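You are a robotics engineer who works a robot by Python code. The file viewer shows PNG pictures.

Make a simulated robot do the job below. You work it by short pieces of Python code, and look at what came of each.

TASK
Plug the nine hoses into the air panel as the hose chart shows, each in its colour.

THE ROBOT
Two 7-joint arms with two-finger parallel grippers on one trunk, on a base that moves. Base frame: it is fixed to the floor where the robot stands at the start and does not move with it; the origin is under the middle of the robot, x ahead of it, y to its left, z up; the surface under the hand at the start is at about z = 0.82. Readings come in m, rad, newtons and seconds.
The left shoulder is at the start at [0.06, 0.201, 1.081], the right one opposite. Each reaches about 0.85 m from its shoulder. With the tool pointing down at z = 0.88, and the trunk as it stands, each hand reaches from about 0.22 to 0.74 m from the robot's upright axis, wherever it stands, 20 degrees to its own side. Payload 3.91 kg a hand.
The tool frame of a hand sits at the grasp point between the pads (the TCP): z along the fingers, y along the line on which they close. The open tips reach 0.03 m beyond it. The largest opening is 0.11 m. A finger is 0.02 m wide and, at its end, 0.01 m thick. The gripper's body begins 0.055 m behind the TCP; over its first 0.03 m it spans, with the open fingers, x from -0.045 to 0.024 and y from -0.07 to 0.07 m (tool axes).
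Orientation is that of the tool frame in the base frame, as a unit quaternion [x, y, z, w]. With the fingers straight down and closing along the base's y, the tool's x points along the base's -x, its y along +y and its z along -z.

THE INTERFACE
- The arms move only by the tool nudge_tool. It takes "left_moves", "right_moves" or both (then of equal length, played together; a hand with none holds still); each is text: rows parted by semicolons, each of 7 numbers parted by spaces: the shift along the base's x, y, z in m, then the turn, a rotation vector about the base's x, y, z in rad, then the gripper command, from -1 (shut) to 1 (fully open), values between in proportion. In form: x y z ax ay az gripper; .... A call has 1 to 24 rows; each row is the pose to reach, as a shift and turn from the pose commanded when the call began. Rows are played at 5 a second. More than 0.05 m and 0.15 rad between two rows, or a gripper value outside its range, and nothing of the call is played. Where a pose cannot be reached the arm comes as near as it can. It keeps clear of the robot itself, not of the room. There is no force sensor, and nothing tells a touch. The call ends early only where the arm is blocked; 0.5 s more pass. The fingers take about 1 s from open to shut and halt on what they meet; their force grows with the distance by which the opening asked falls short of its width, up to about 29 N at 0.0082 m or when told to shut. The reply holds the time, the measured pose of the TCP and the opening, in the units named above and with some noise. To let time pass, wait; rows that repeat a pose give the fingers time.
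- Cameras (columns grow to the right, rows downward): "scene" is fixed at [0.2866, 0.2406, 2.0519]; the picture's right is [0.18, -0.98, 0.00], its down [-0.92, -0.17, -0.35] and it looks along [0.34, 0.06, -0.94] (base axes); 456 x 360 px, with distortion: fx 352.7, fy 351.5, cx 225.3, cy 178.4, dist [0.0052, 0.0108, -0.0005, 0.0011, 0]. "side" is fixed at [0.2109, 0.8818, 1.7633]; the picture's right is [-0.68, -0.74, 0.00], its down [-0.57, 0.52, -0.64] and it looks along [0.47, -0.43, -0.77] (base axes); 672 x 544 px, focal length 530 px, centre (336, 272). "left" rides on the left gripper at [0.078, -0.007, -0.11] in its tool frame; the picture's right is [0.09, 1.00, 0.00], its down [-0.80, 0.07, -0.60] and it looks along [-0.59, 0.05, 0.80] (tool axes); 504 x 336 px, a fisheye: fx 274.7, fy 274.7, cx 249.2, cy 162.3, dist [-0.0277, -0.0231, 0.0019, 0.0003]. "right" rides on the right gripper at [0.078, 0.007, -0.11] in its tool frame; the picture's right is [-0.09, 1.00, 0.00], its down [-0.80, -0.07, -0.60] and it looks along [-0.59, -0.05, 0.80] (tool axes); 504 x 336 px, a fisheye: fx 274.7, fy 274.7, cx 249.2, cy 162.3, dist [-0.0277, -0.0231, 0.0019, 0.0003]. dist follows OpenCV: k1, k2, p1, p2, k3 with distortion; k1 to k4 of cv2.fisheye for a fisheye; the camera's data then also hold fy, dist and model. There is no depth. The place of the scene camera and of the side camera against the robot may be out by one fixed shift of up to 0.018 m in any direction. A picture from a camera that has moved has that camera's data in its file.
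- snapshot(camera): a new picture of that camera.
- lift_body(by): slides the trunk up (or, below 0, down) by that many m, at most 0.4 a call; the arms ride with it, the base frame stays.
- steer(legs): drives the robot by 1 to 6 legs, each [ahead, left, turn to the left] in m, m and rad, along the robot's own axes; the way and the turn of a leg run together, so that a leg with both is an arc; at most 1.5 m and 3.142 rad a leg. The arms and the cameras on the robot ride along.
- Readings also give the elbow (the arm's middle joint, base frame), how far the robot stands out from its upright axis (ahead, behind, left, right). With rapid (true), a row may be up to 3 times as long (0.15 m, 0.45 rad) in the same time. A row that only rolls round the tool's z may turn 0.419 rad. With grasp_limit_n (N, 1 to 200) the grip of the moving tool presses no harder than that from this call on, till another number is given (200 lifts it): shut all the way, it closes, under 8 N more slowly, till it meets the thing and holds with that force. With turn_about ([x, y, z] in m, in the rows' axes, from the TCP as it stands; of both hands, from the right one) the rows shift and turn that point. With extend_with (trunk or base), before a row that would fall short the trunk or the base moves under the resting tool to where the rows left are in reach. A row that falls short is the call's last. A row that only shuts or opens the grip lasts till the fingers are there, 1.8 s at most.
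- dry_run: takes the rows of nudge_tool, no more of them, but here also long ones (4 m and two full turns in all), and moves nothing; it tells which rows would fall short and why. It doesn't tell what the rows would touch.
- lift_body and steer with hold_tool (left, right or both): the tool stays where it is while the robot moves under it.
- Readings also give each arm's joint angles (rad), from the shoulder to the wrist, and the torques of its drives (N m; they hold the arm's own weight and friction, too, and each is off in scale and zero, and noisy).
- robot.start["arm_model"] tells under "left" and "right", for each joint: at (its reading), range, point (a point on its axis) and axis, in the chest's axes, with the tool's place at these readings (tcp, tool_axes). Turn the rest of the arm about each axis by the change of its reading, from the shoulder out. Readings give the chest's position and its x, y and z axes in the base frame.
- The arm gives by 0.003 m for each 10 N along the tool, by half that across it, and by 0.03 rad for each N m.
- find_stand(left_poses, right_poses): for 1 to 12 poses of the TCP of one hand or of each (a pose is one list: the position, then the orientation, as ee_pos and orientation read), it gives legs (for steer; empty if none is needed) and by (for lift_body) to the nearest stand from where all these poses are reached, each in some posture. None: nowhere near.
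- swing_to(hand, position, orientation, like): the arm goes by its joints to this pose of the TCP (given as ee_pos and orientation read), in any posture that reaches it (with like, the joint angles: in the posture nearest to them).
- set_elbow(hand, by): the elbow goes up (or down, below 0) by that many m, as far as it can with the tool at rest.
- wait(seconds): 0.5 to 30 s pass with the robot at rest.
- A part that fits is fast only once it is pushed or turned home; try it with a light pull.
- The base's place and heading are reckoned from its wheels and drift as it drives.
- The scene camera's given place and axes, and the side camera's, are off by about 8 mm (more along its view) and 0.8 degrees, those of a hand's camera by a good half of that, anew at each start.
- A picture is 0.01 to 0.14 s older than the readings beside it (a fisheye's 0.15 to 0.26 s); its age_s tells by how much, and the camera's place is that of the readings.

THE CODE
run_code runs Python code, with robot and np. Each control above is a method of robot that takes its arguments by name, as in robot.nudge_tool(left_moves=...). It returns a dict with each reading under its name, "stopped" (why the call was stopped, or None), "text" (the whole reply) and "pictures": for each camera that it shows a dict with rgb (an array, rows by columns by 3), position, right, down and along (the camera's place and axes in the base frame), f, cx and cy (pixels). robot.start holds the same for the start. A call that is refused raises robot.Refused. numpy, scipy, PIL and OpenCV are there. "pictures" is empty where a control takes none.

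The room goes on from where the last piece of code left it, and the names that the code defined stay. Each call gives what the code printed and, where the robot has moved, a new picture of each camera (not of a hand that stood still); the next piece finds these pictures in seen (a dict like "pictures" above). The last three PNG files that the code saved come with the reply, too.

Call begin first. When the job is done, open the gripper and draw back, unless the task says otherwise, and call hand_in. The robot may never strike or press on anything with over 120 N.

Request:
begin()

```text
The code runs in /workdir/runs/start0.
time: 0.0
left_ee_pos: [0.3987, 0.3374, 1.1841]
left_orientation: [0.0, 1.0, 0.0, -0.001]
left_finger_gap: 0.11
left_joint angles: [0.061, 0.079, -0.005, 1.492, -0.349, 1.548, -0.063]
left_joint torques: [-2.75, -7.9, 2.0, -5.72, 0.01, 0.07, 0.0]
left_elbow: [0.0835, 0.3202, 1.3962]
right_ee_pos: [0.415, -0.3509, 1.1914]
right_orientation: [0.001, 1.0, 0.0, 0.0]
right_finger_gap: 0.1102
right_joint angles: [0.002, 0.131, -0.101, 1.401, -0.335, 1.573, -0.11]
right_joint torques: [-2.95, -8.05, 1.96, -5.83, -0.02, 0.15, 0.06]
right_elbow: [0.1061, -0.3177, 1.3967]
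trunk travel left (down, up): [-0.525, 0.065]
robot x, y, heading: [0.0026, 0.001, 0.005]
stands out: [0.461, 0.287, 0.408, 0.42]
chest position: [0.0011, -0.0001, 1.0806]
chest axes: [[1.0, 0.0, -0.0013], [0.0, 1.0, 0.0], [0.0013, 0.0, 1.0]]
at 0 s; pictures: scene, right, left, side
```

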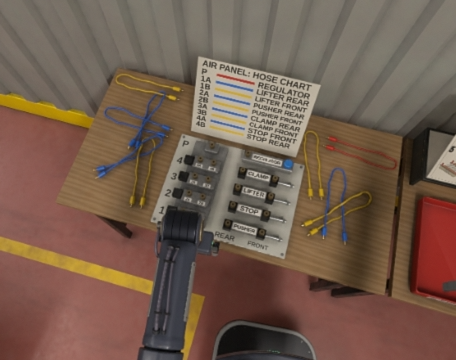

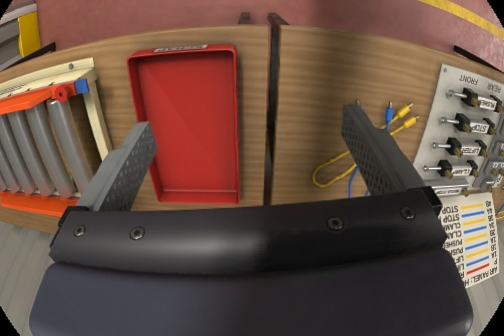

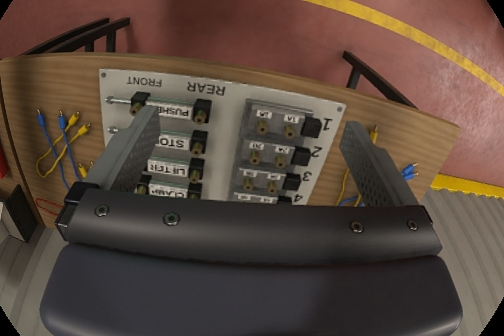

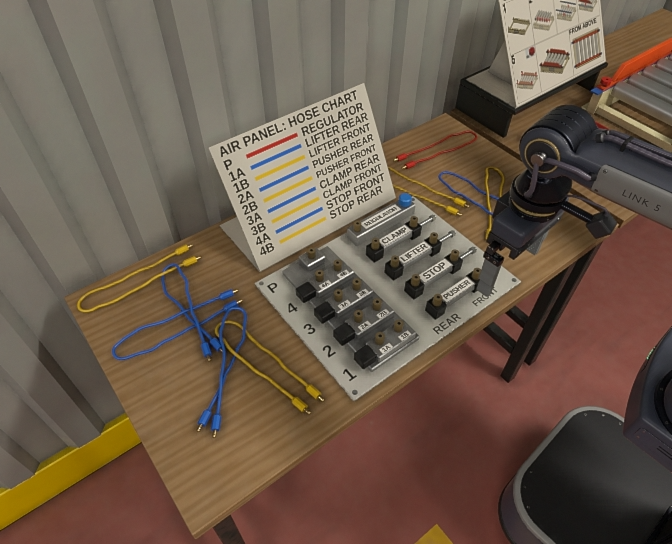

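```python
import cv2, os, json
from PIL import Image
print(robot.start.keys())
for k,v in robot.start['pictures'].items():
    print(k, {a:(b if a!='rgb' else b.shape) for a,b in v.items()})
print(robot.start['arm_model'])
def save(name, im, s=1, box=None):
    if box is not None:
        im = im[box[1]:box[3], box[0]:box[2]]
    if s!=1: im = cv2.resize(im, None, fx=s, fy=s, interpolation=cv2.INTER_CUBIC)
    Image.fromarray(im).save(name)
P=robot.start['pictures']
save('a.png',P['side']['rgb'],4,(200,70,460,280))
save('b.png',P['side']['rgb'],3,(60,120,560,460))
save('c.png',P['scene']['rgb'],4,(50,40,420,300))
```

```text
dict_keys(['stopped', 'text', 'time', 'left_ee_pos', 'left_orientation', 'left_finger_gap', 'left_joint angles', 'left_joint torques', 'left_elbow', 'right_ee_pos', 'right_orientation', 'right_finger_gap', 'right_joint angles', 'right_joint torques', 'right_elbow', 'trunk travel left (down, up)', 'robot x, y, heading', 'stands out', 'chest position', 'chest axes', 'pictures', 'arm_model'])
scene {'position': array([0.2866, 0.2406, 2.0519]), 'right': array([ 0.1822, -0.9833,  0.    ]), 'down': array([-0.9219, -0.1709, -0.3478]), 'along': array([ 0.342 ,  0.0634, -0.9376]), 'f': 352.7, 'cx': 225.3, 'cy': 178.4, 'fy': 351.5, 'dist': array([ 0.0052,  0.0108, -0.0005,  0.0011,  0.    ]), 'model': 'radial', 'age_s': 0.087, 'rgb': (360, 456, 3)}
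right {'position': array([ 0.3388, -0.343 ,  1.3008]), 'right': array([8.810e-02, 9.961e-01, 3.000e-04]), 'down': array([ 0.8014, -0.071 ,  0.594 ]), 'along': array([ 0.5917, -0.0521, -0.8045]), 'f': 274.7, 'cx': 249.2, 'cy': 162.3, 'fy': 274.7, 'dist': array([-0.0277, -0.0231,  0.0019,  0.0003]), 'model': 'fisheye', 'age_s': 0.222, 'rgb': (336, 504, 3)}
left {'position': array([0.3204, 0.3311, 1.2941]), 'right': array([-0.0869,  0.9962, -0.0014]), 'down': array([0.8013, 0.0708, 0.594 ]), 'along': array([ 0.5919,  0.0506, -0.8045]), 'f': 274.7, 'cx': 249.2, 'cy': 162.3, 'fy': 274.7, 'dist': array([-0.0277, -0.0231,  0.0019,  0.0003]), 'model': 'fisheye', 'age_s': 0.234, 'rgb': (336, 504, 3)}
side {'position': array([0.2109, 0.8818, 1.7633]), 'right': array([-0.6766, -0.7363,  0.    ]), 'down': array([-0.5665,  0.5206, -0.6388]), 'along': array([ 0.4704, -0.4322, -0.7694]), 'f': 529.9, 'cx': 336.0, 'cy': 272.0, 'age_s': 0.104, 'rgb': (544, 672, 3)}
{'left': {'at': [0.06144, 0.07784, -0.00593, 1.49191, -0.34872, 1.54846, -0.06353], 'range': [[-2.25147, 2.25147], [-1.46608, 2.05949], [-2.56563, 2.56563], [0.03491, 2.6529], [-2.86234, 2.86234], [-2.00713, 2.00713], [-3.00197, 3.00197]], 'point': [[0.0588, 0.1462, -0.1509], [0.0586, 0.2014, 0.0003], [0.0663, 0.2365, 0.0951], [0.0844, 0.3185, 0.3163], [0.184, 0.3248, 0.3143], [0.3957, 0.3383, 0.3099], [0.3958, 0.3383, 0.2399]], 'axis': [[-0.0013, 0.3429, 0.9394], [-0.0609, 0.9376, -0.3423], [-0.0764, -0.3463, -0.935], [-0.0667, 0.9374, -0.3418], [-0.9978, -0.0634, 0.0207], [-0.0634, 0.998, -0.0001], [-0.0016, 0.0, 1.0]], 'slides': [False, False, False, False, False, False, False], 'tcp': [0.396, 0.3383, 0.1049], 'tool_axes': [[-1.0, 0.0001, -0.0016], [0.0001, 1.0, 0.0], [0.0016, 0.0, -1.0]]}, 'right': {'at': [0.00157, 0.13107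, -0.10158, 1.40115, -0.33475, 1.57254, -0.10926], 'range': [[-2.25147, 2.25147], [-1.46608, 2.05949], [-2.56563, 2.56563], [0.03491, 2.6529], [-2.86234, 2.86234], [-2.00713, 2.00713], [-3.00197, 3.00197]], 'point': [[0.0588, -0.1462, -0.1509], [0.0586, -0.2014, 0.0003], [0.0717, -0.2359, 0.0948], [0.1023, -0.3164, 0.3151], [0.2015, -0.3273, 0.3155], [0.4124, -0.3504, 0.3162], [0.4126, -0.3504, 0.2462]], 'axis': [[0.0013, 0.3429, -0.9394], [0.0012, 0.9394, 0.3429], [0.1294, -0.3402, 0.9314], [0.1018, 0.9389, 0.3288], [0.9941, -0.1089, 0.0034], [0.1089, 0.9941, 0.0002], [0.0017, 0.0, -1.0]], 'slides': [False, False, False, False, False, False, False], 'tcp': [0.4128, -0.3504, 0.1112], 'tool_axes': [[-1.0, -0.0001, -0.0017], [-0.0001, 1.0, 0.0], [0.0017, 0.0, -1.0]]}}
at 0 s; pictures: a.png, b.png, c.png
```

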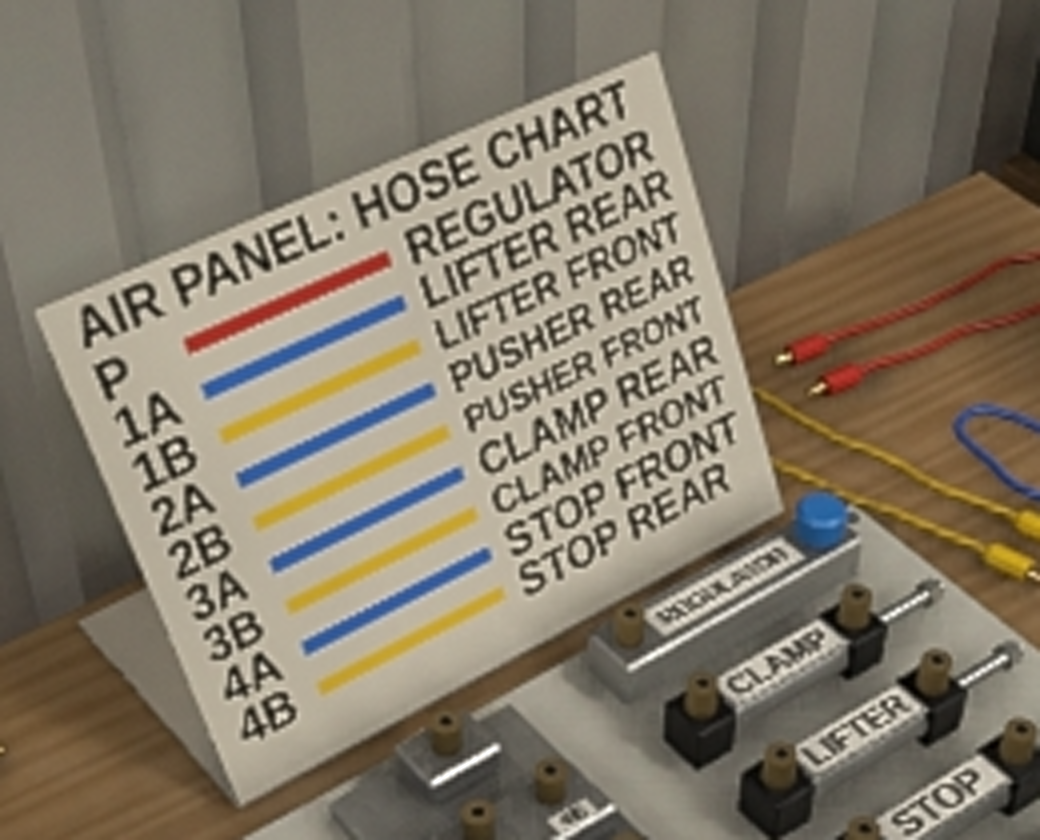

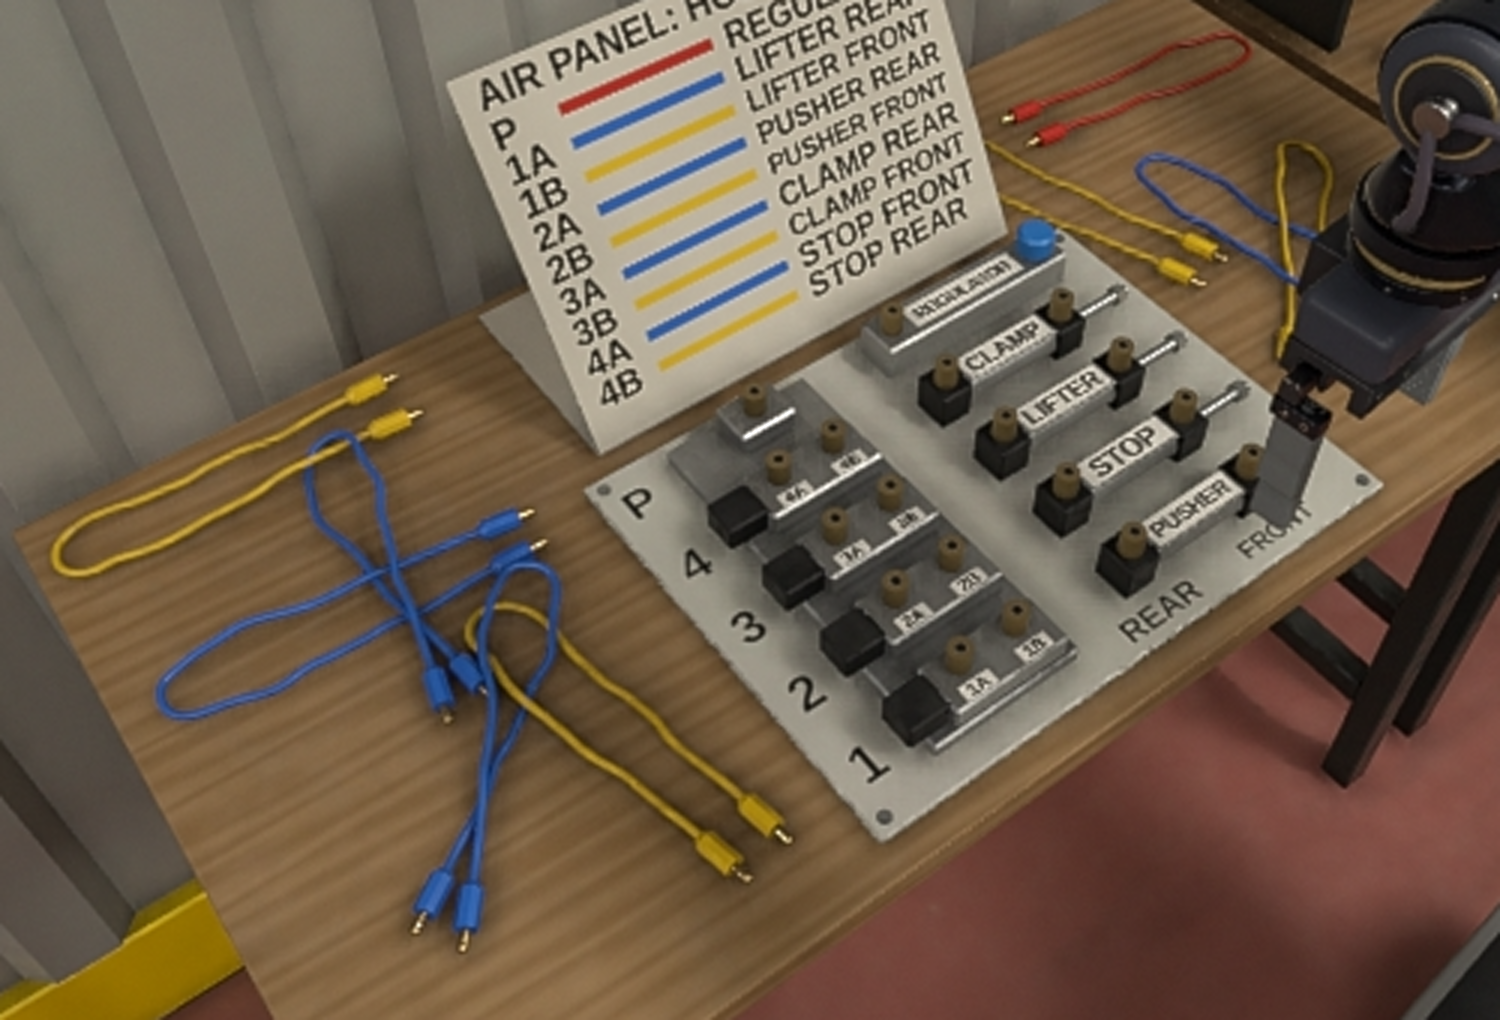

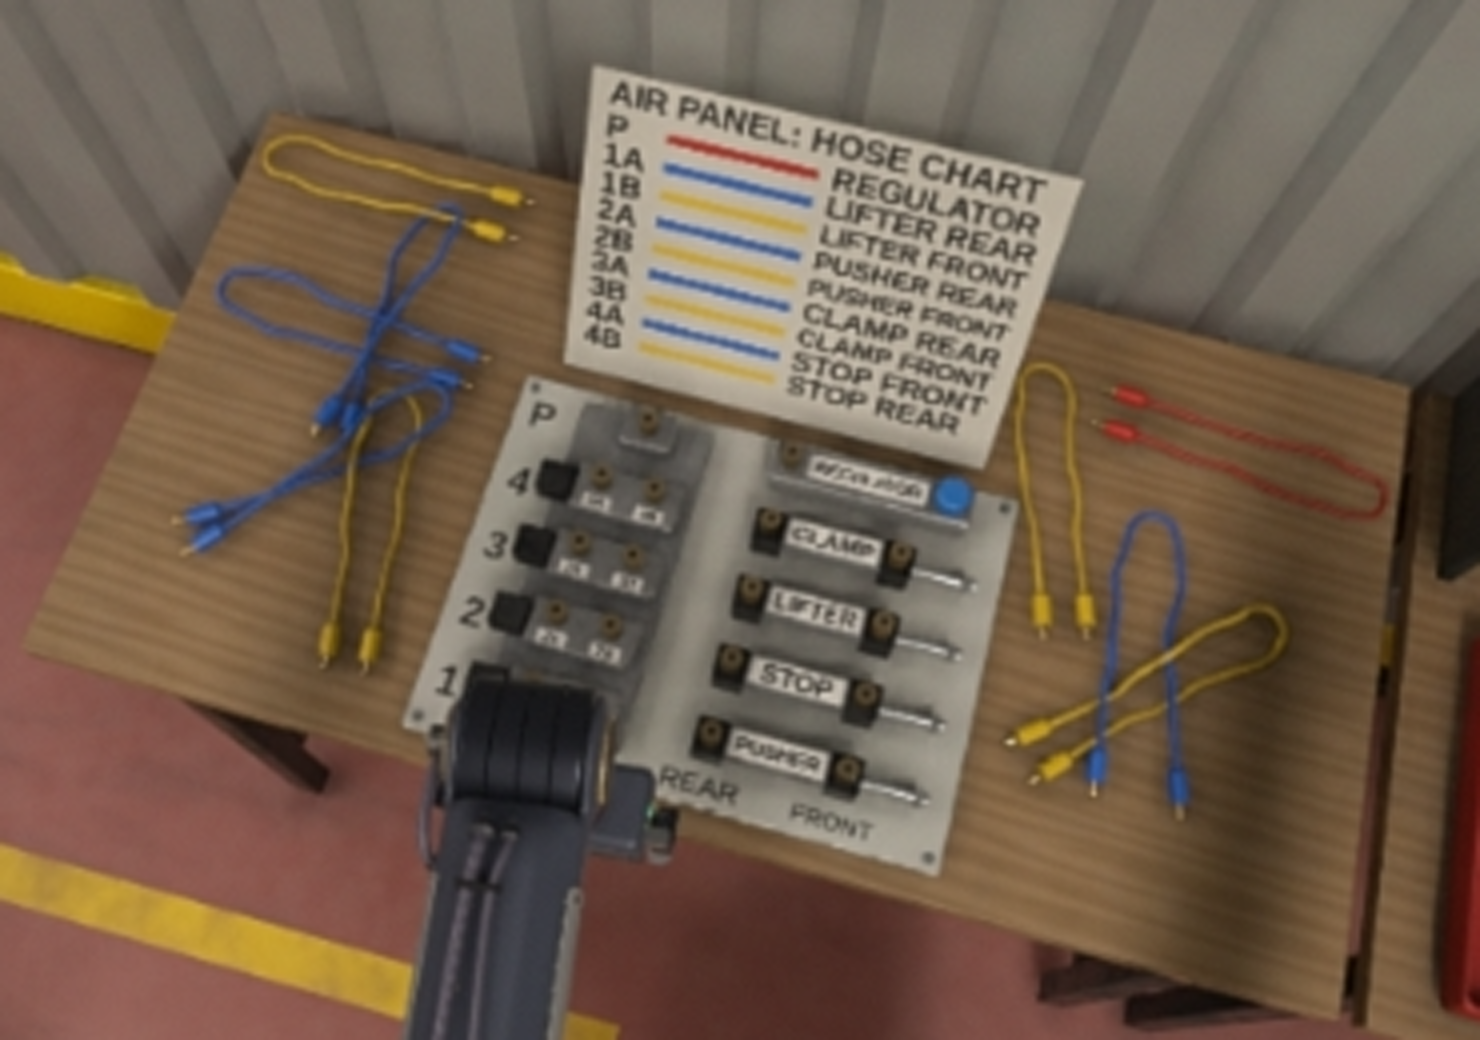

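```python
from scipy.spatial.transform import Rotation as Rot
from scipy.optimize import least_squares
np.set_printoptions(precision=4, suppress=True, linewidth=160)
def Kof(c): return np.array([[c['f'],0,c['cx']],[0,c.get('fy',c['f']),c['cy']],[0,0,1.]])
def Rof(c):
    R=np.array([c['right'],c['down'],c['along']],float).T
    u,s,vt=np.linalg.svd(R); return u@vt
def ray(c,uv):
    uv=np.array(uv,float).reshape(-1,1,2)
    m=c.get('model')
    if m=='fisheye': n=cv2.fisheye.undistortPoints(uv,Kof(c),np.array(c['dist'],float))
    elif m=='radial': n=cv2.undistortPoints(uv,Kof(c),np.array(c['dist'],float))
    else: n=cv2.undistortPoints(uv,Kof(c),None)
    n=n.reshape(-1,2); d=np.c_[n,np.ones(len(n))]@Rof(c).T
    d/=np.linalg.norm(d,axis=1,keepdims=True)
    return d if len(d)>1 else d[0]
def proj(c,X):
    X=np.array(X,float); one=X.ndim==1; X=X.reshape(-1,3)
    p=(X-c['position'])@Rof(c)
    m=c.get('model')
    if m=='fisheye':
        r=np.hypot(p[:,0],p[:,1]); th=np.arctan2(r,p[:,2]); k=c['dist']
        td=th*(1+k[0]*th**2+k[1]*th**4+k[2]*th**6+k[3]*th**8)
        s=td/np.maximum(r,1e-12)
        uv=np.c_[c['f']*p[:,0]*s+c['cx'],c['fy']*p[:,1]*s+c['cy']]
    else:
        uv=cv2.projectPoints(p.reshape(-1,1,3),np.zeros(3),np.zeros(3),Kof(c),np.array(c['dist'],float) if m=='radial' else None)[0].reshape(-1,2)
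    return uv[0] if one else uv
def onz(c,uv,z):
    d=ray(c,uv); 
    return c['position']+d*((z-c['position'][2])/d[...,2])[...,None] if d.ndim>1 else c['position']+d*(z-c['position'][2])/d[2]
def tri(obs):
    A=np.zeros((3,3));b=np.zeros(3)
    for c,uv in obs:
        d=ray(c,uv);M=np.eye(3)-np.outer(d,d);A+=M;b+=M@c['position']
    X=np.linalg.solve(A,b)
    return X,[np.round(proj(c,X)-np.array(uv),1) for c,uv in obs]
sb=lambda x,y:(60+(x+.5)/3-.5,120+(y+.5)/3-.5)
sc=lambda x,y:(50+(x+.5)/4-.5,40+(y+.5)/4-.5)
pts={'P':((755,392),(647,420)),'4A':((778,460),(601,477)),'4B':((832,430),(654,489)),'3A':((834,519),(579,543)),'3B':((890,485),(632,555)),'2A':((896,581),(556,612)),'2B':((951,546),(610,625)),
'REG':((892,313),(791,452)),'CR':((945,365),(769,521)),'CF':((1062,298),(900,554)),'LR':((1004,416),(750,588)),'LF':((1122,346),(882,624)),'SR':((1066,471),(731,659)),'SF':((1185,399),(865,695)),'PR':((1132,532),(711,732)),'PF':((1251,455),(847,770)),
'pc1':((585,490),(528,378)),'pc2':((882,840),(402,724)),'pc3':((1383,485),(938,876)),'tc':((15,532),(275,115)),'chTL':((447,82),(595,66)),'chBL':((600,455),(565,362)),'chBR':((1007,236),(983,468)),
'y1':((715,853),(329,638)),'y2':((762,816),(372,642)),'b1':((432,895),(203,516)),'b2':((470,908),(206,540)),'r1':((1028,110),(1131,397)),'r2':((1053,134),(1122,432))}
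for k,(a,b) in pts.items():
    print(k,*tri([(P['side'],sb(*a)),(P['scene'],sc(*b))]))
```

```text
P [0.8267 0.3918 0.8945] [array([-0.6, -0.5]), array([0.1, 0.5])]
4A [0.7656 0.4218 0.8936] [array([-0.2, -0.1]), array([0. , 0.1])]
4B [0.763  0.373  0.8909] [array([-0.5, -0.4]), array([0. , 0.4])]
3A [0.7003 0.4279 0.8928] [array([-0.2, -0.1]), array([0. , 0.1])]
3B [0.6963 0.3793 0.894 ] [array([-0.6, -0.4]), array([0. , 0.4])]
2A [0.6335 0.4335 0.8942] [array([-0.3, -0.2]), array([0. , 0.2])]
2B [0.6301 0.3853 0.8933] [array([-0.5, -0.4]), array([0. , 0.4])]
REG [0.8201 0.2583 0.891 ] [array([-0.7, -0.6]), array([0.1, 0.6])]
CR [0.752  0.2671 0.8909] [array([-0.2, -0.1]), array([0. , 0.1])]
CF [0.7418 0.1487 0.89  ] [array([-0.4, -0.3]), array([0. , 0.3])]
LR [0.6862 0.2728 0.8928] [array([-0.2, -0.2]), array([0. , 0.2])]
LF [0.6746 0.1555 0.8922] [array([-0.2, -0.2]), array([0. , 0.2])]
SR [0.6206 0.2779 0.8924] [array([-0., -0.]), array([0., 0.])]
SF [0.6096 0.1607 0.89  ] [array([-0.4, -0.3]), array([0. , 0.3])]
PR [0.555  0.2833 0.89  ] [array([-0.2, -0.1]), array([0. , 0.1])]
PF [0.5439 0.1661 0.8878] [array([-0.4, -0.2]), array([0. , 0.3])]
pc1 [0.8739 0.5195 0.8433] [array([-0.6, -0.4]), array([0.1, 0.4])]
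pc2 [0.5225 0.5518 0.8433] [array([-0.6, -0.5]), array([0. , 0.4])]
pc3 [0.4793 0.0736 0.8349] [array([-0.5, -0.3]), array([0. , 0.4])]
tc [1.1267 0.8469 0.8385] [array([-0.6, -0.4]), array([0.1, 0.3])]
chTL [1.0454 0.4718 1.0925] [array([-0.9, -0.8]), array([0.2, 0.7])]
chBL [0.8984 0.4888 0.8384] [array([-1. , -0.8]), array([0.1, 0.7])]
chBR [0.8624 0.0785 0.8322] [array([-1. , -0.8]), array([0.1, 0.9])]
y1 [0.5862 0.6352 0.8455] [array([-0.7, -0.6]), array([0. , 0.5])]
y2 [0.5883 0.5966 0.8431] [array([-1.5, -1.2]), array([0.1, 1. ])]
b1 [0.679  0.7804 0.8487] [array([-0.2, -0.2]), array([0. , 0.1])]
b2 [0.6551 0.7687 0.8524] [array([-0.4, -0.3]), array([0. , 0.3])]
r1 [ 0.9569 -0.0493  0.8443] [array([-0.7, -0.5]), array([0.1, 0.6])]
r2 [ 0.921  -0.0449  0.8399] [array([-0.6, -0.5]), array([0.1, 0.6])]
at 0 s; pictures: none, as the robot has not moved
```

```python
for n,uv in dict(lfoot=sc(322,790),rfoot=sc(1040,995),rfoot2=sc(1130,1020)).items(): print(n,onz(P['scene'],uv,0.0))
print('base front',onz(P['scene'],(262,322),0.25),onz(P['scene'],(225,330),0.25),onz(P['scene'],(308,345),0.25))
print(tri([(P['scene'],sc(322,785)),(P['left'],(346,54))]))
for n,uv in dict(fl=sc(25,652),fr=sc(1342,1015),br=sc(1412,386),bl=sc(275,115)).items(): print(n,onz(P['scene'],uv,0.835))
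def ortho(c,z,x0,x1,y0,y1,res=0.001,grid=0.05):
    xs=np.arange(x1,x0,-res); ys=np.arange(y1,y0,-res)
    X,Y=np.meshgrid(xs,ys,indexing='ij')
    uv=proj(c,np.c_[X.ravel(),Y.ravel(),np.full(X.size,z)]).astype(np.float32).reshape(*X.shape,2)
    im=cv2.remap(c['rgb'],uv[...,0],uv[...,1],cv2.INTER_CUBIC)
    if grid:
        for x in np.arange(np.ceil(x0/grid)*grid,x1,grid):
            r=int(round((x1-x)/res)); cv2.line(im,(0,r),(8,r),(255,255,255),1); cv2.putText(im,'%.2f'%x,(10,r+4),0,0.38,(255,255,255),1)
            for y in np.arange(np.ceil(y0/grid)*grid,y1,grid):
                cv2.circle(im,(int(round((y1-y)/res)),r),1,(255,255,255),-1)
        for y in np.arange(np.ceil(y0/grid)*grid,y1,grid):
            q=int(round((y1-y)/res)); cv2.line(im,(q,0),(q,8),(255,255,255),1); cv2.putText(im,'%.2f'%y,(q-14,20),0,0.38,(255,255,255),1)
    return im
save('a.png',ortho(P['scene'],0.84,0.4,1.15,-0.35,0.95))
save('b.png',ortho(P['side'],0.84,0.4,1.15,-0.35,0.95))
save('c.png',P['left']['rgb'],2.5)
```

```text
lfoot [0.5724 0.8594 0.    ]
rfoot [ 0.4775 -0.1999  0.    ]
rfoot2 [ 0.4673 -0.325   0.    ]
base front [0.2609 0.0597 0.25  ] [0.1946 0.2253 0.25  ] [ 0.2024 -0.1635  0.25  ]
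(array([ 0.6295,  0.9606, -0.3326]), [array([ 0.3, -0.3]), array([ 0.3, -0.3])])
fl [0.5281 0.9035 0.835 ]
fr [ 0.4296 -0.2643  0.835 ]
br [ 1.025  -0.3143  0.835 ]
bl [1.1307 0.8496 0.835 ]
at 0 s; pictures: a.png, b.png, c.png
```

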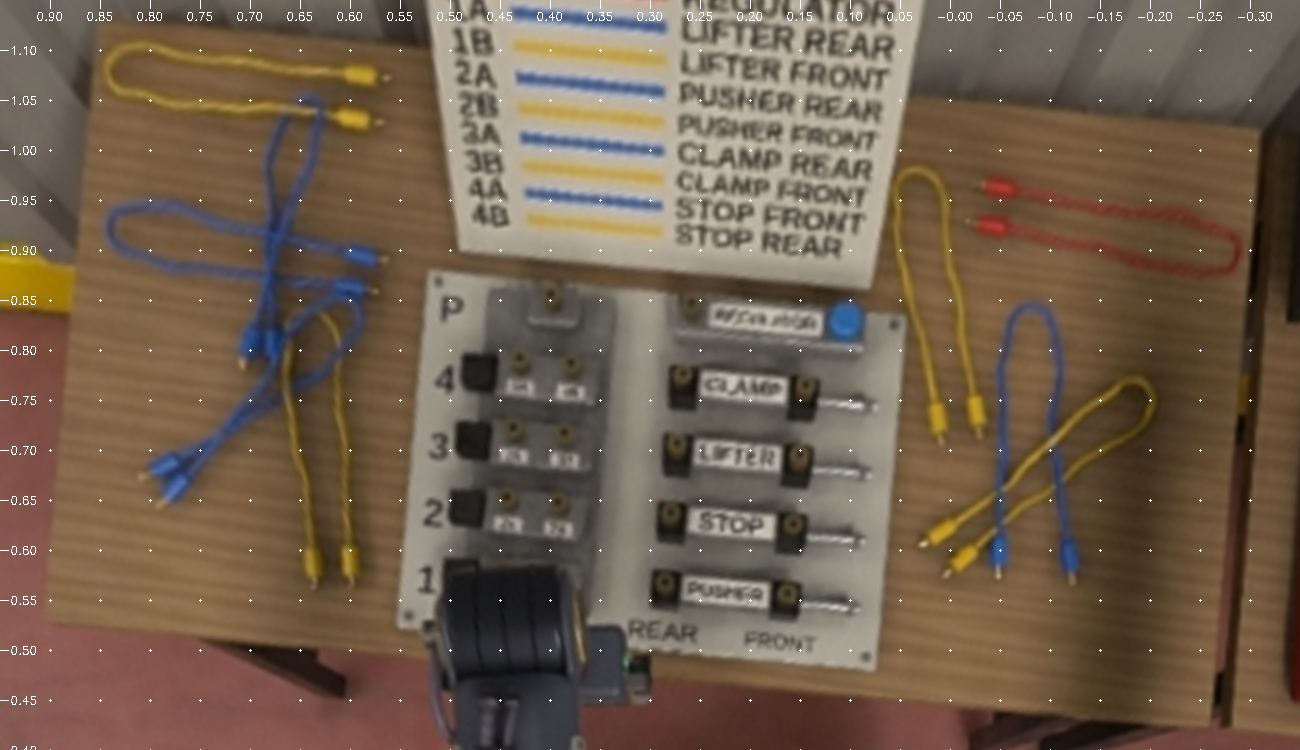

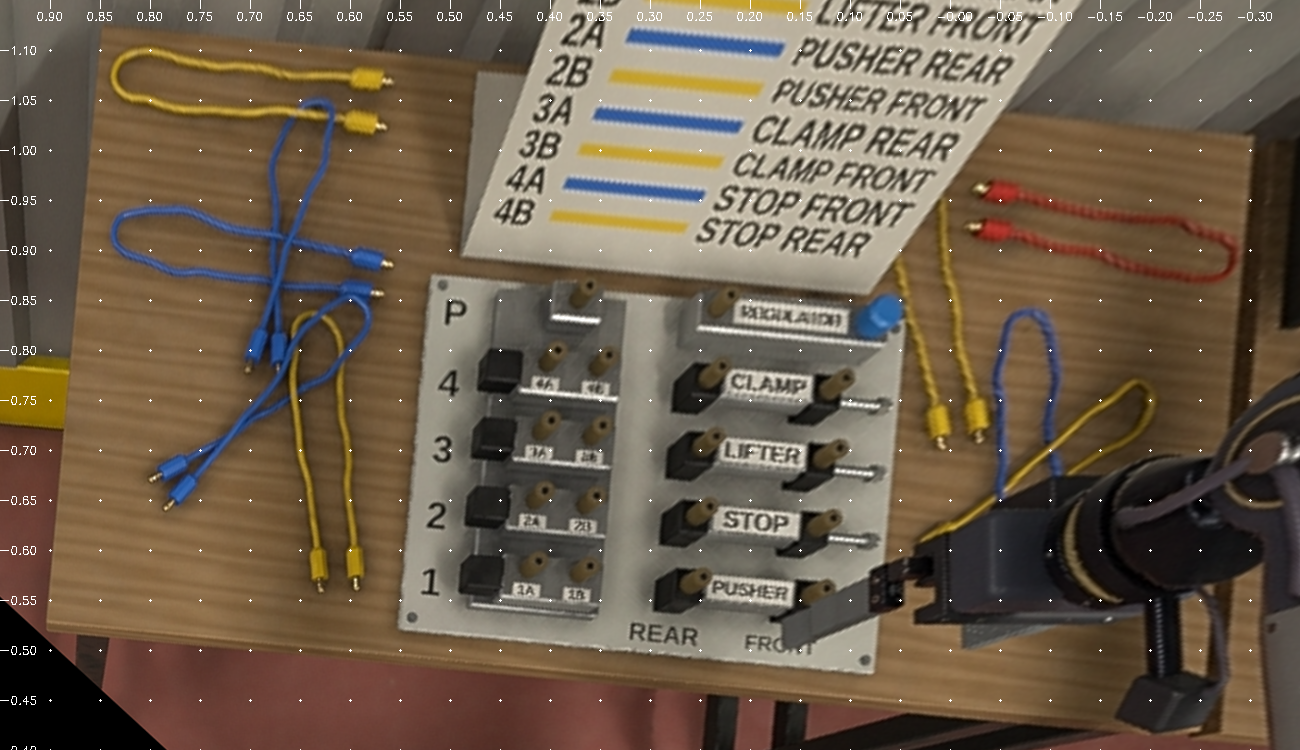

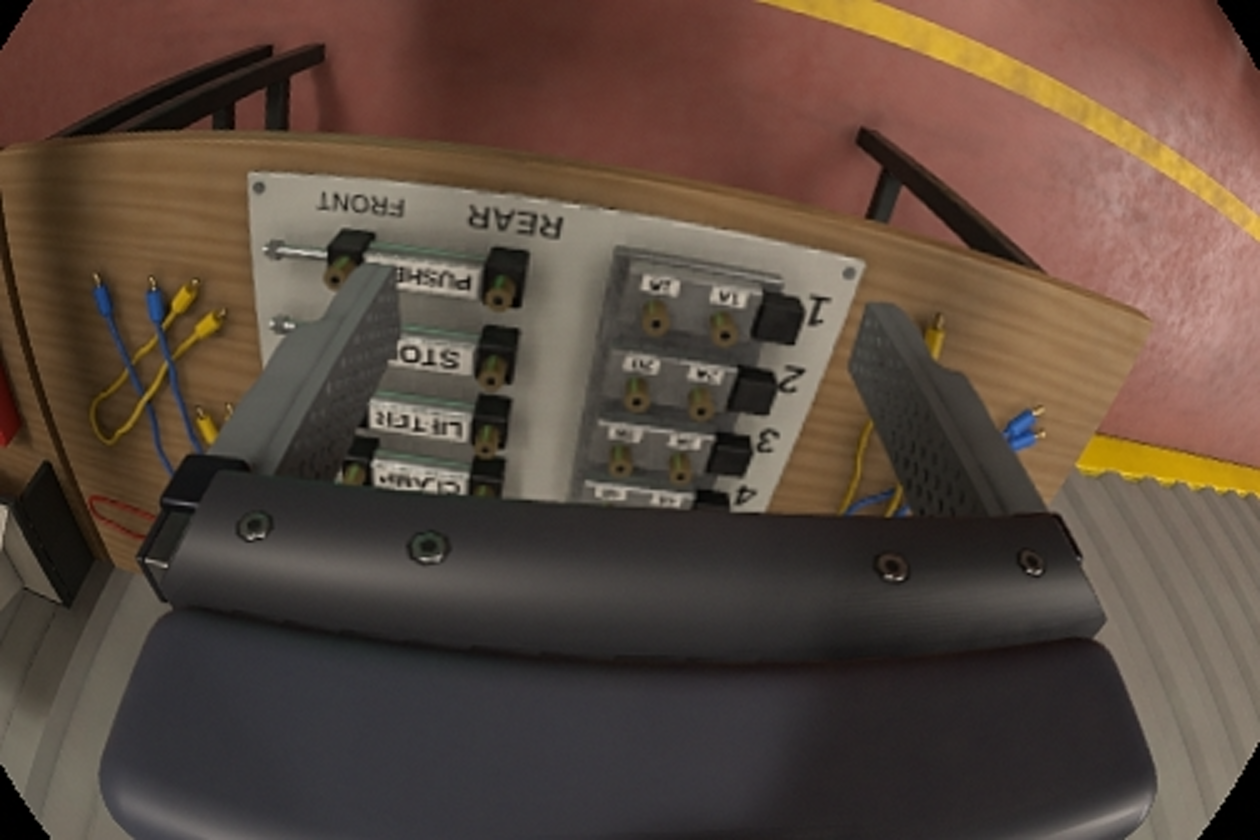

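```python
S={'r':robot.start}
G={'left':1.0,'right':1.0}
def upd(r):
    if 'left_ee_pos' in r: S['r']=r
    if r.get('stopped'): print('STOPPED:',r['stopped'])
    return r
def pose(h):
    r=S['r']; return np.array(r[h+'_ee_pos'],float),Rot.from_quat(r[h+'_orientation'])
def gcmd(gap): return float(np.clip(gap/0.11*2-1,-1,1))
def rowstr(rows): return '; '.join(' '.join('%.5f'%v for v in r) for r in rows)
def snap(cam):
    r=upd(robot.snapshot(camera=cam)); c=dict(r['pictures'][cam]); c['name']=cam
    if cam in('left','right'):
        c['tp'],c['tR']=pose(cam); c['q']=np.array(S['r'][cam+'_joint angles']); c['gap']=S['r'][cam+'_finger_gap']
    return c
def st():
    r=S['r']
    for h in('left','right'):
        p,R=pose(h); M=R.as_matrix(); print(h,p,'z',M[:,2].round(3),'x',M[:,0].round(3),'gap',r[h+'_finger_gap'],'q',np.round(r[h+'_joint angles'],2))
    print('t',r['time'],'base',r['robot x, y, heading'],'chest',r['chest position'])
r=upd(robot.steer(legs=[[0.0,0.30,0.0],[0.12,0,-0.087]]))
print(r['text'])
r=robot.snapshot(camera='left'); print(r['text'])
```

```text
time: 3.2
left_ee_pos: [0.5501, 0.6039, 1.1845]
left_orientation: [0.044, 0.999, 0.0, -0.002]
left_finger_gap: 0.11
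left_joint angles: [0.061, 0.08, -0.005, 1.489, -0.349, 1.55, -0.063]
left_joint torques: [-2.58, -8.64, 2.02, -5.38, 0.03, 0.16, -0.01]
left_elbow: [0.2388, 0.6129, 1.3972]
right_ee_pos: [0.5065, -0.0829, 1.1908]
right_orientation: [0.045, 0.999, 0.0, -0.001]
right_finger_gap: 0.1102
right_joint angles: [0.002, 0.133, -0.101, 1.398, -0.335, 1.574, -0.11]
right_joint torques: [-2.87, -8.6, 1.89, -5.54, -0.04, 0.2, 0.06]
right_elbow: [0.1947, -0.023, 1.3953]
trunk travel left (down, up): [-0.525, 0.065]
robot x, y, heading: [0.1206, 0.3029, -0.085]
stands out: [0.462, 0.287, 0.408, 0.42]
chest position: [0.1238, 0.3033, 1.0807]
chest axes: [[0.9961, -0.0884, -0.002], [0.0884, 0.9961, 0.0], [0.002, -0.0002, 1.0]]
taken
at 3 s; pictures: scene, right, left, side
```

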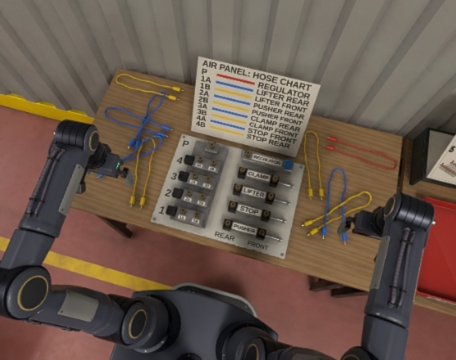

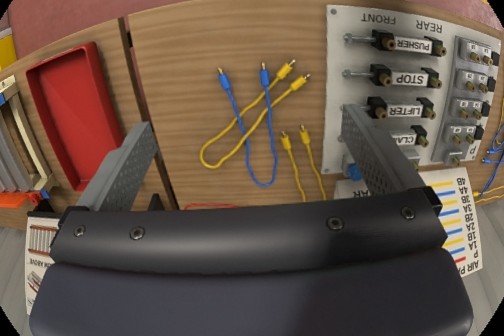

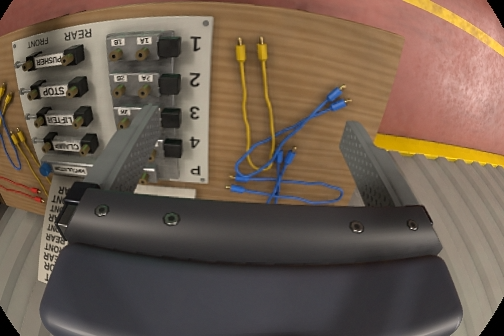

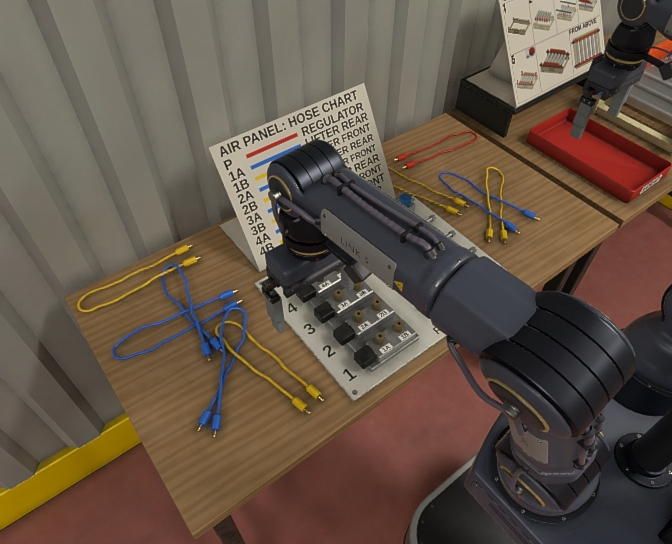

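```python
r=robot.snapshot(camera='left'); print(r.keys())
def Rtool(zdir,xhint):
    z=np.array(zdir,float); z/=np.linalg.norm(z); x=np.array(xhint,float); x=x-z*(x@z); x/=np.linalg.norm(x)
    return Rot.from_matrix(np.c_[x,np.cross(z,x),z])
def Rdown(yaw_deg=0,tilt_deg=0):
    # yaw 0: camera on the robot's side; tilt>0: fingers swing towards the camera's side (camera rises)
    return Rot.from_euler('z',yaw_deg,degrees=True)*Rot.from_quat([0,1,0,0])*Rot.from_euler('y',tilt_deg,degrees=True)
def path_rows(h,way,step,astep):
    p0,R0=pose(h); out=[];p,R=p0,R0
    for (p1,R1) in way:
        p1=p if p1 is None else np.array(p1,float); R1=R if R1 is None else R1
        rv=(R1*R.inv()).as_rotvec()
        n=max(1,int(np.ceil(max(np.linalg.norm(p1-p)/step,np.linalg.norm(rv)/astep)-1e-9)))
        for i in range(1,n+1): out.append((p+(p1-p)*i/n,Rot.from_rotvec(rv*i/n)*R))
        p,R=p1,R1
    return out
def play(paths,grips=None,**kw):
    # paths: {hand:[(p,R),...]} absolute poses
    grips=grips or {}
    for h,g in grips.items(): G[h]=gcmd(g)
    n=max(len(v) for v in paths.values())
    paths={h:v+[v[-1]]*(n-len(v)) for h,v in paths.items()}
    i=0
    while i<n:
        j=min(n,i+18); args={}
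        for h,v in paths.items():
            p0,R0=pose(h)
            args[h+'_moves']=rowstr([np.r_[p-p0,(R*R0.inv()).as_rotvec(),G[h]] for p,R in v[i:j]])
        r=upd(robot.nudge_tool(**args,**kw))
        if r.get('stopped'): return False
        i=j
    ok=True
    for h,v in paths.items():
        p,R=pose(h); e=np.linalg.norm(p-v[-1][0]); a=(R*v[-1][1].inv()).magnitude()
        if e>0.005 or a>0.04: print('off target',h,(p-v[-1][0]).round(4),round(a,3)); ok=False
    return ok
def go(h,p=None,R=None,gap=None,step=0.035,astep=0.12,**kw):
    return play({h:path_rows(h,[(p,R)],step,astep)},None if gap is None else {h:gap},**kw)
def via(h,way,gap=None,step=0.035,astep=0.12,**kw):
    return play({h:path_rows(h,way,step,astep)},None if gap is None else {h:gap},**kw)
def rel(h,d,step=0.02,gap=None,rv=(0,0,0),**kw):
    d=np.array(d,float); rv=np.array(rv,float); n=max(1,int(np.ceil(max(np.linalg.norm(d)/step,np.linalg.norm(rv)/0.1)-1e-9)))
    if gap is not None: G[h]=gcmd(gap)
    assert n<=24
    return upd(robot.nudge_tool(**{h+'_moves':rowstr([np.r_[d*i/n,rv*i/n,G[h]] for i in range(1,n+1)])},**kw))
def grip(h,gap,**kw):
    G[h]=gcmd(gap); r=upd(robot.nudge_tool(**{h+'_moves':rowstr([np.r_[np.zeros(6),G[h]]]*2)},**kw)); return r[h+'_finger_gap']
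print(Rdown(0,20).as_matrix())
go('left',[0.62,0.40,1.05],Rdown(-5,0)); st()
print(S['r']['pictures'].keys())
```

```text
dict_keys(['stopped', 'text', 'taken', 'pictures'])
[[-0.9397  0.     -0.342 ]
 [ 0.      1.      0.    ]
 [ 0.342   0.     -0.9397]]
left [0.617  0.4001 1.0522] z [-0.002  0.    -1.   ] x [-0.996  0.088  0.002] gap 0.11 q [-0.2   0.52  0.09  1.56 -0.41  1.2   0.46]
right [ 0.5043 -0.0842  1.19  ] z [ 0.  0. -1.] x [-0.996  0.09   0.   ] gap 0.1102 q [ 0.    0.13 -0.1   1.4  -0.34  1.57 -0.11]
t 5.9 base [0.1204, 0.303, -0.085] chest [0.1233, 0.303, 1.0807]
dict_keys([])
at 6 s; pictures: scene, left, side
```

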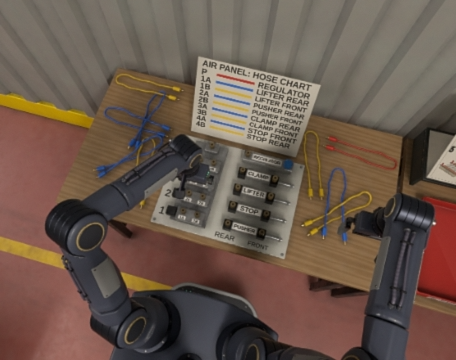

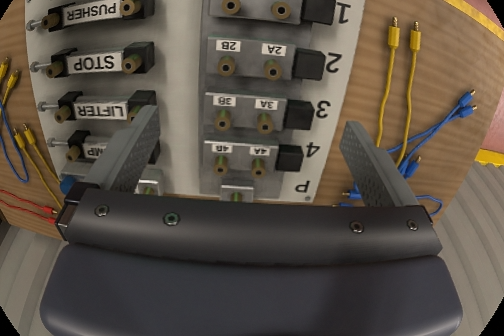

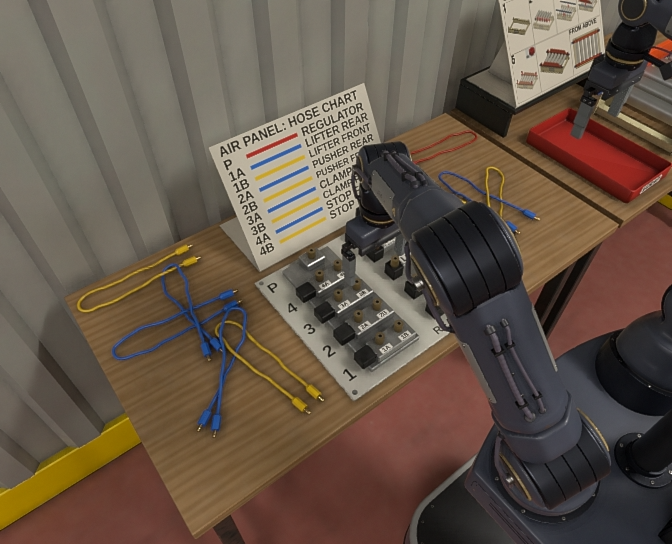

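```python
MOUNT0={}
for h in('left','right'):
    c=robot.start['pictures'][h]; p=np.array(robot.start[h+'_ee_pos']); R=Rot.from_quat(robot.start[h+'_orientation']).as_matrix()
    MOUNT0[h]=(R.T@(c['position']-p),R.T@Rof(c)); print(h,MOUNT0[h])
def snap(cam):
    r=robot.snapshot(camera=cam); c=dict(r['pictures'][cam]); c['name']=cam
    if cam in('left','right'):
        c['p0']=np.array(c['position']); c['R0']=Rof(c)
        c['tp'],c['tR']=pose(cam); c['q']=np.array(S['r'][cam+'_joint angles']); c['gap']=S['r'][cam+'_finger_gap']
    return c
def settle(t=0.5): return upd(robot.wait(seconds=t))
CAL={'left':[],'right':[]}
views=[([0.62,0.40,1.05],-5,0),([0.66,0.40,0.98],-5,0),([0.55,0.40,0.98],-5,0),([0.56,0.22,0.98],-5,0),([0.66,0.22,0.99],-5,0),([0.72,0.32,1.0],-5,0),
([0.66,0.36,1.0],-50,0),([0.64,0.33,1.0],-90,0),([0.62,0.33,1.05],-60,20),([0.62,0.33,1.05],-5,25),([0.62,0.30,1.0],40,0),([0.62,0.33,1.0],-5,-20)]
for p,y,t in views:
    ok=go('left',p,Rdown(y,t)); settle(); c=snap('left'); CAL['left'].append(c)
    R=c['tR'].as_matrix()
    print(ok,c['tp'],R.T@(c['p0']-c['tp']),c['q'])
def mosaic(ims,cols):
    ims=list(ims)
    while len(ims)%cols: ims.append(np.zeros_like(ims[0]))
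    return np.vstack([np.hstack(ims[i:i+cols]) for i in range(0,len(ims),cols)])
save('a.png',mosaic([c['rgb'][:230] for c in CAL['left']],3))
save('b.png',CAL['left'][1]['rgb'],4,(120,0,400,210))
```

```text
left (array([ 0.0785, -0.0063, -0.1098]), array([[ 0.087 , -0.8001, -0.5935],
       [ 0.9962,  0.0708,  0.0505],
       [ 0.0016, -0.5956,  0.8033]]))
right (array([ 0.0762,  0.0077, -0.1094]), array([[-0.0861, -0.8015, -0.5918],
       [ 0.9963, -0.0694, -0.0509],
       [-0.0003, -0.594 ,  0.8045]]))
True [0.6207 0.401  1.0484] [ 0.0771 -0.0077 -0.1105] [-0.201  0.524  0.091  1.552 -0.417  1.194  0.461]
True [0.6612 0.3992 0.9773] [ 0.0779 -0.0072 -0.1108] [-0.148  0.712  0.061  1.468 -0.438  1.077  0.429]
True [0.5507 0.3986 0.9814] [ 0.0782 -0.006  -0.1113] [-0.227  0.468  0.052  1.902 -0.452  0.916  0.586]
True [0.5574 0.223  0.9813] [ 0.0784 -0.0074 -0.1107] [-0.522  0.798  0.126  1.559 -0.435  1.045  0.89 ]
True [0.6584 0.2203 0.9894] [ 0.0768 -0.0071 -0.1107] [-0.438  0.981  0.112  1.133 -0.422  1.239  0.691]
True [0.7219 0.3188 1.0006] [ 0.077  -0.0065 -0.11  ] [-0.26   0.944  0.089  1.04  -0.426  1.292  0.463]
True [0.6594 0.3596 1.0003] [ 0.0789 -0.0065 -0.1112] [-0.112  0.744  0.265  1.405 -0.553  1.19  -0.208]
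True [0.6415 0.3302 1.0001] [ 0.0773 -0.0069 -0.1101] [-0.093  0.768  0.401  1.445 -0.646  1.21  -0.766]
True [0.6182 0.3288 1.0493] [ 0.0788 -0.0059 -0.1101] [-0.332  0.833  0.232  1.216 -0.592  1.653 -0.271]
True [0.6227 0.3304 1.0501] [ 0.08   -0.006  -0.1101] [-0.262  0.874  0.124  1.077 -0.236  1.724  0.475]
True [0.6203 0.3    1.    ] [ 0.0784 -0.006  -0.1099] [-0.49   0.738 -0.11   1.482 -0.281  1.08   1.344]
True [0.618  0.3299 1.0002] [ 0.0782 -0.0081 -0.1104] [-0.49   0.56  -0.091  1.822 -0.677  0.674  0.874]
at 30 s; pictures: scene, left, side, a.png, b.png
```

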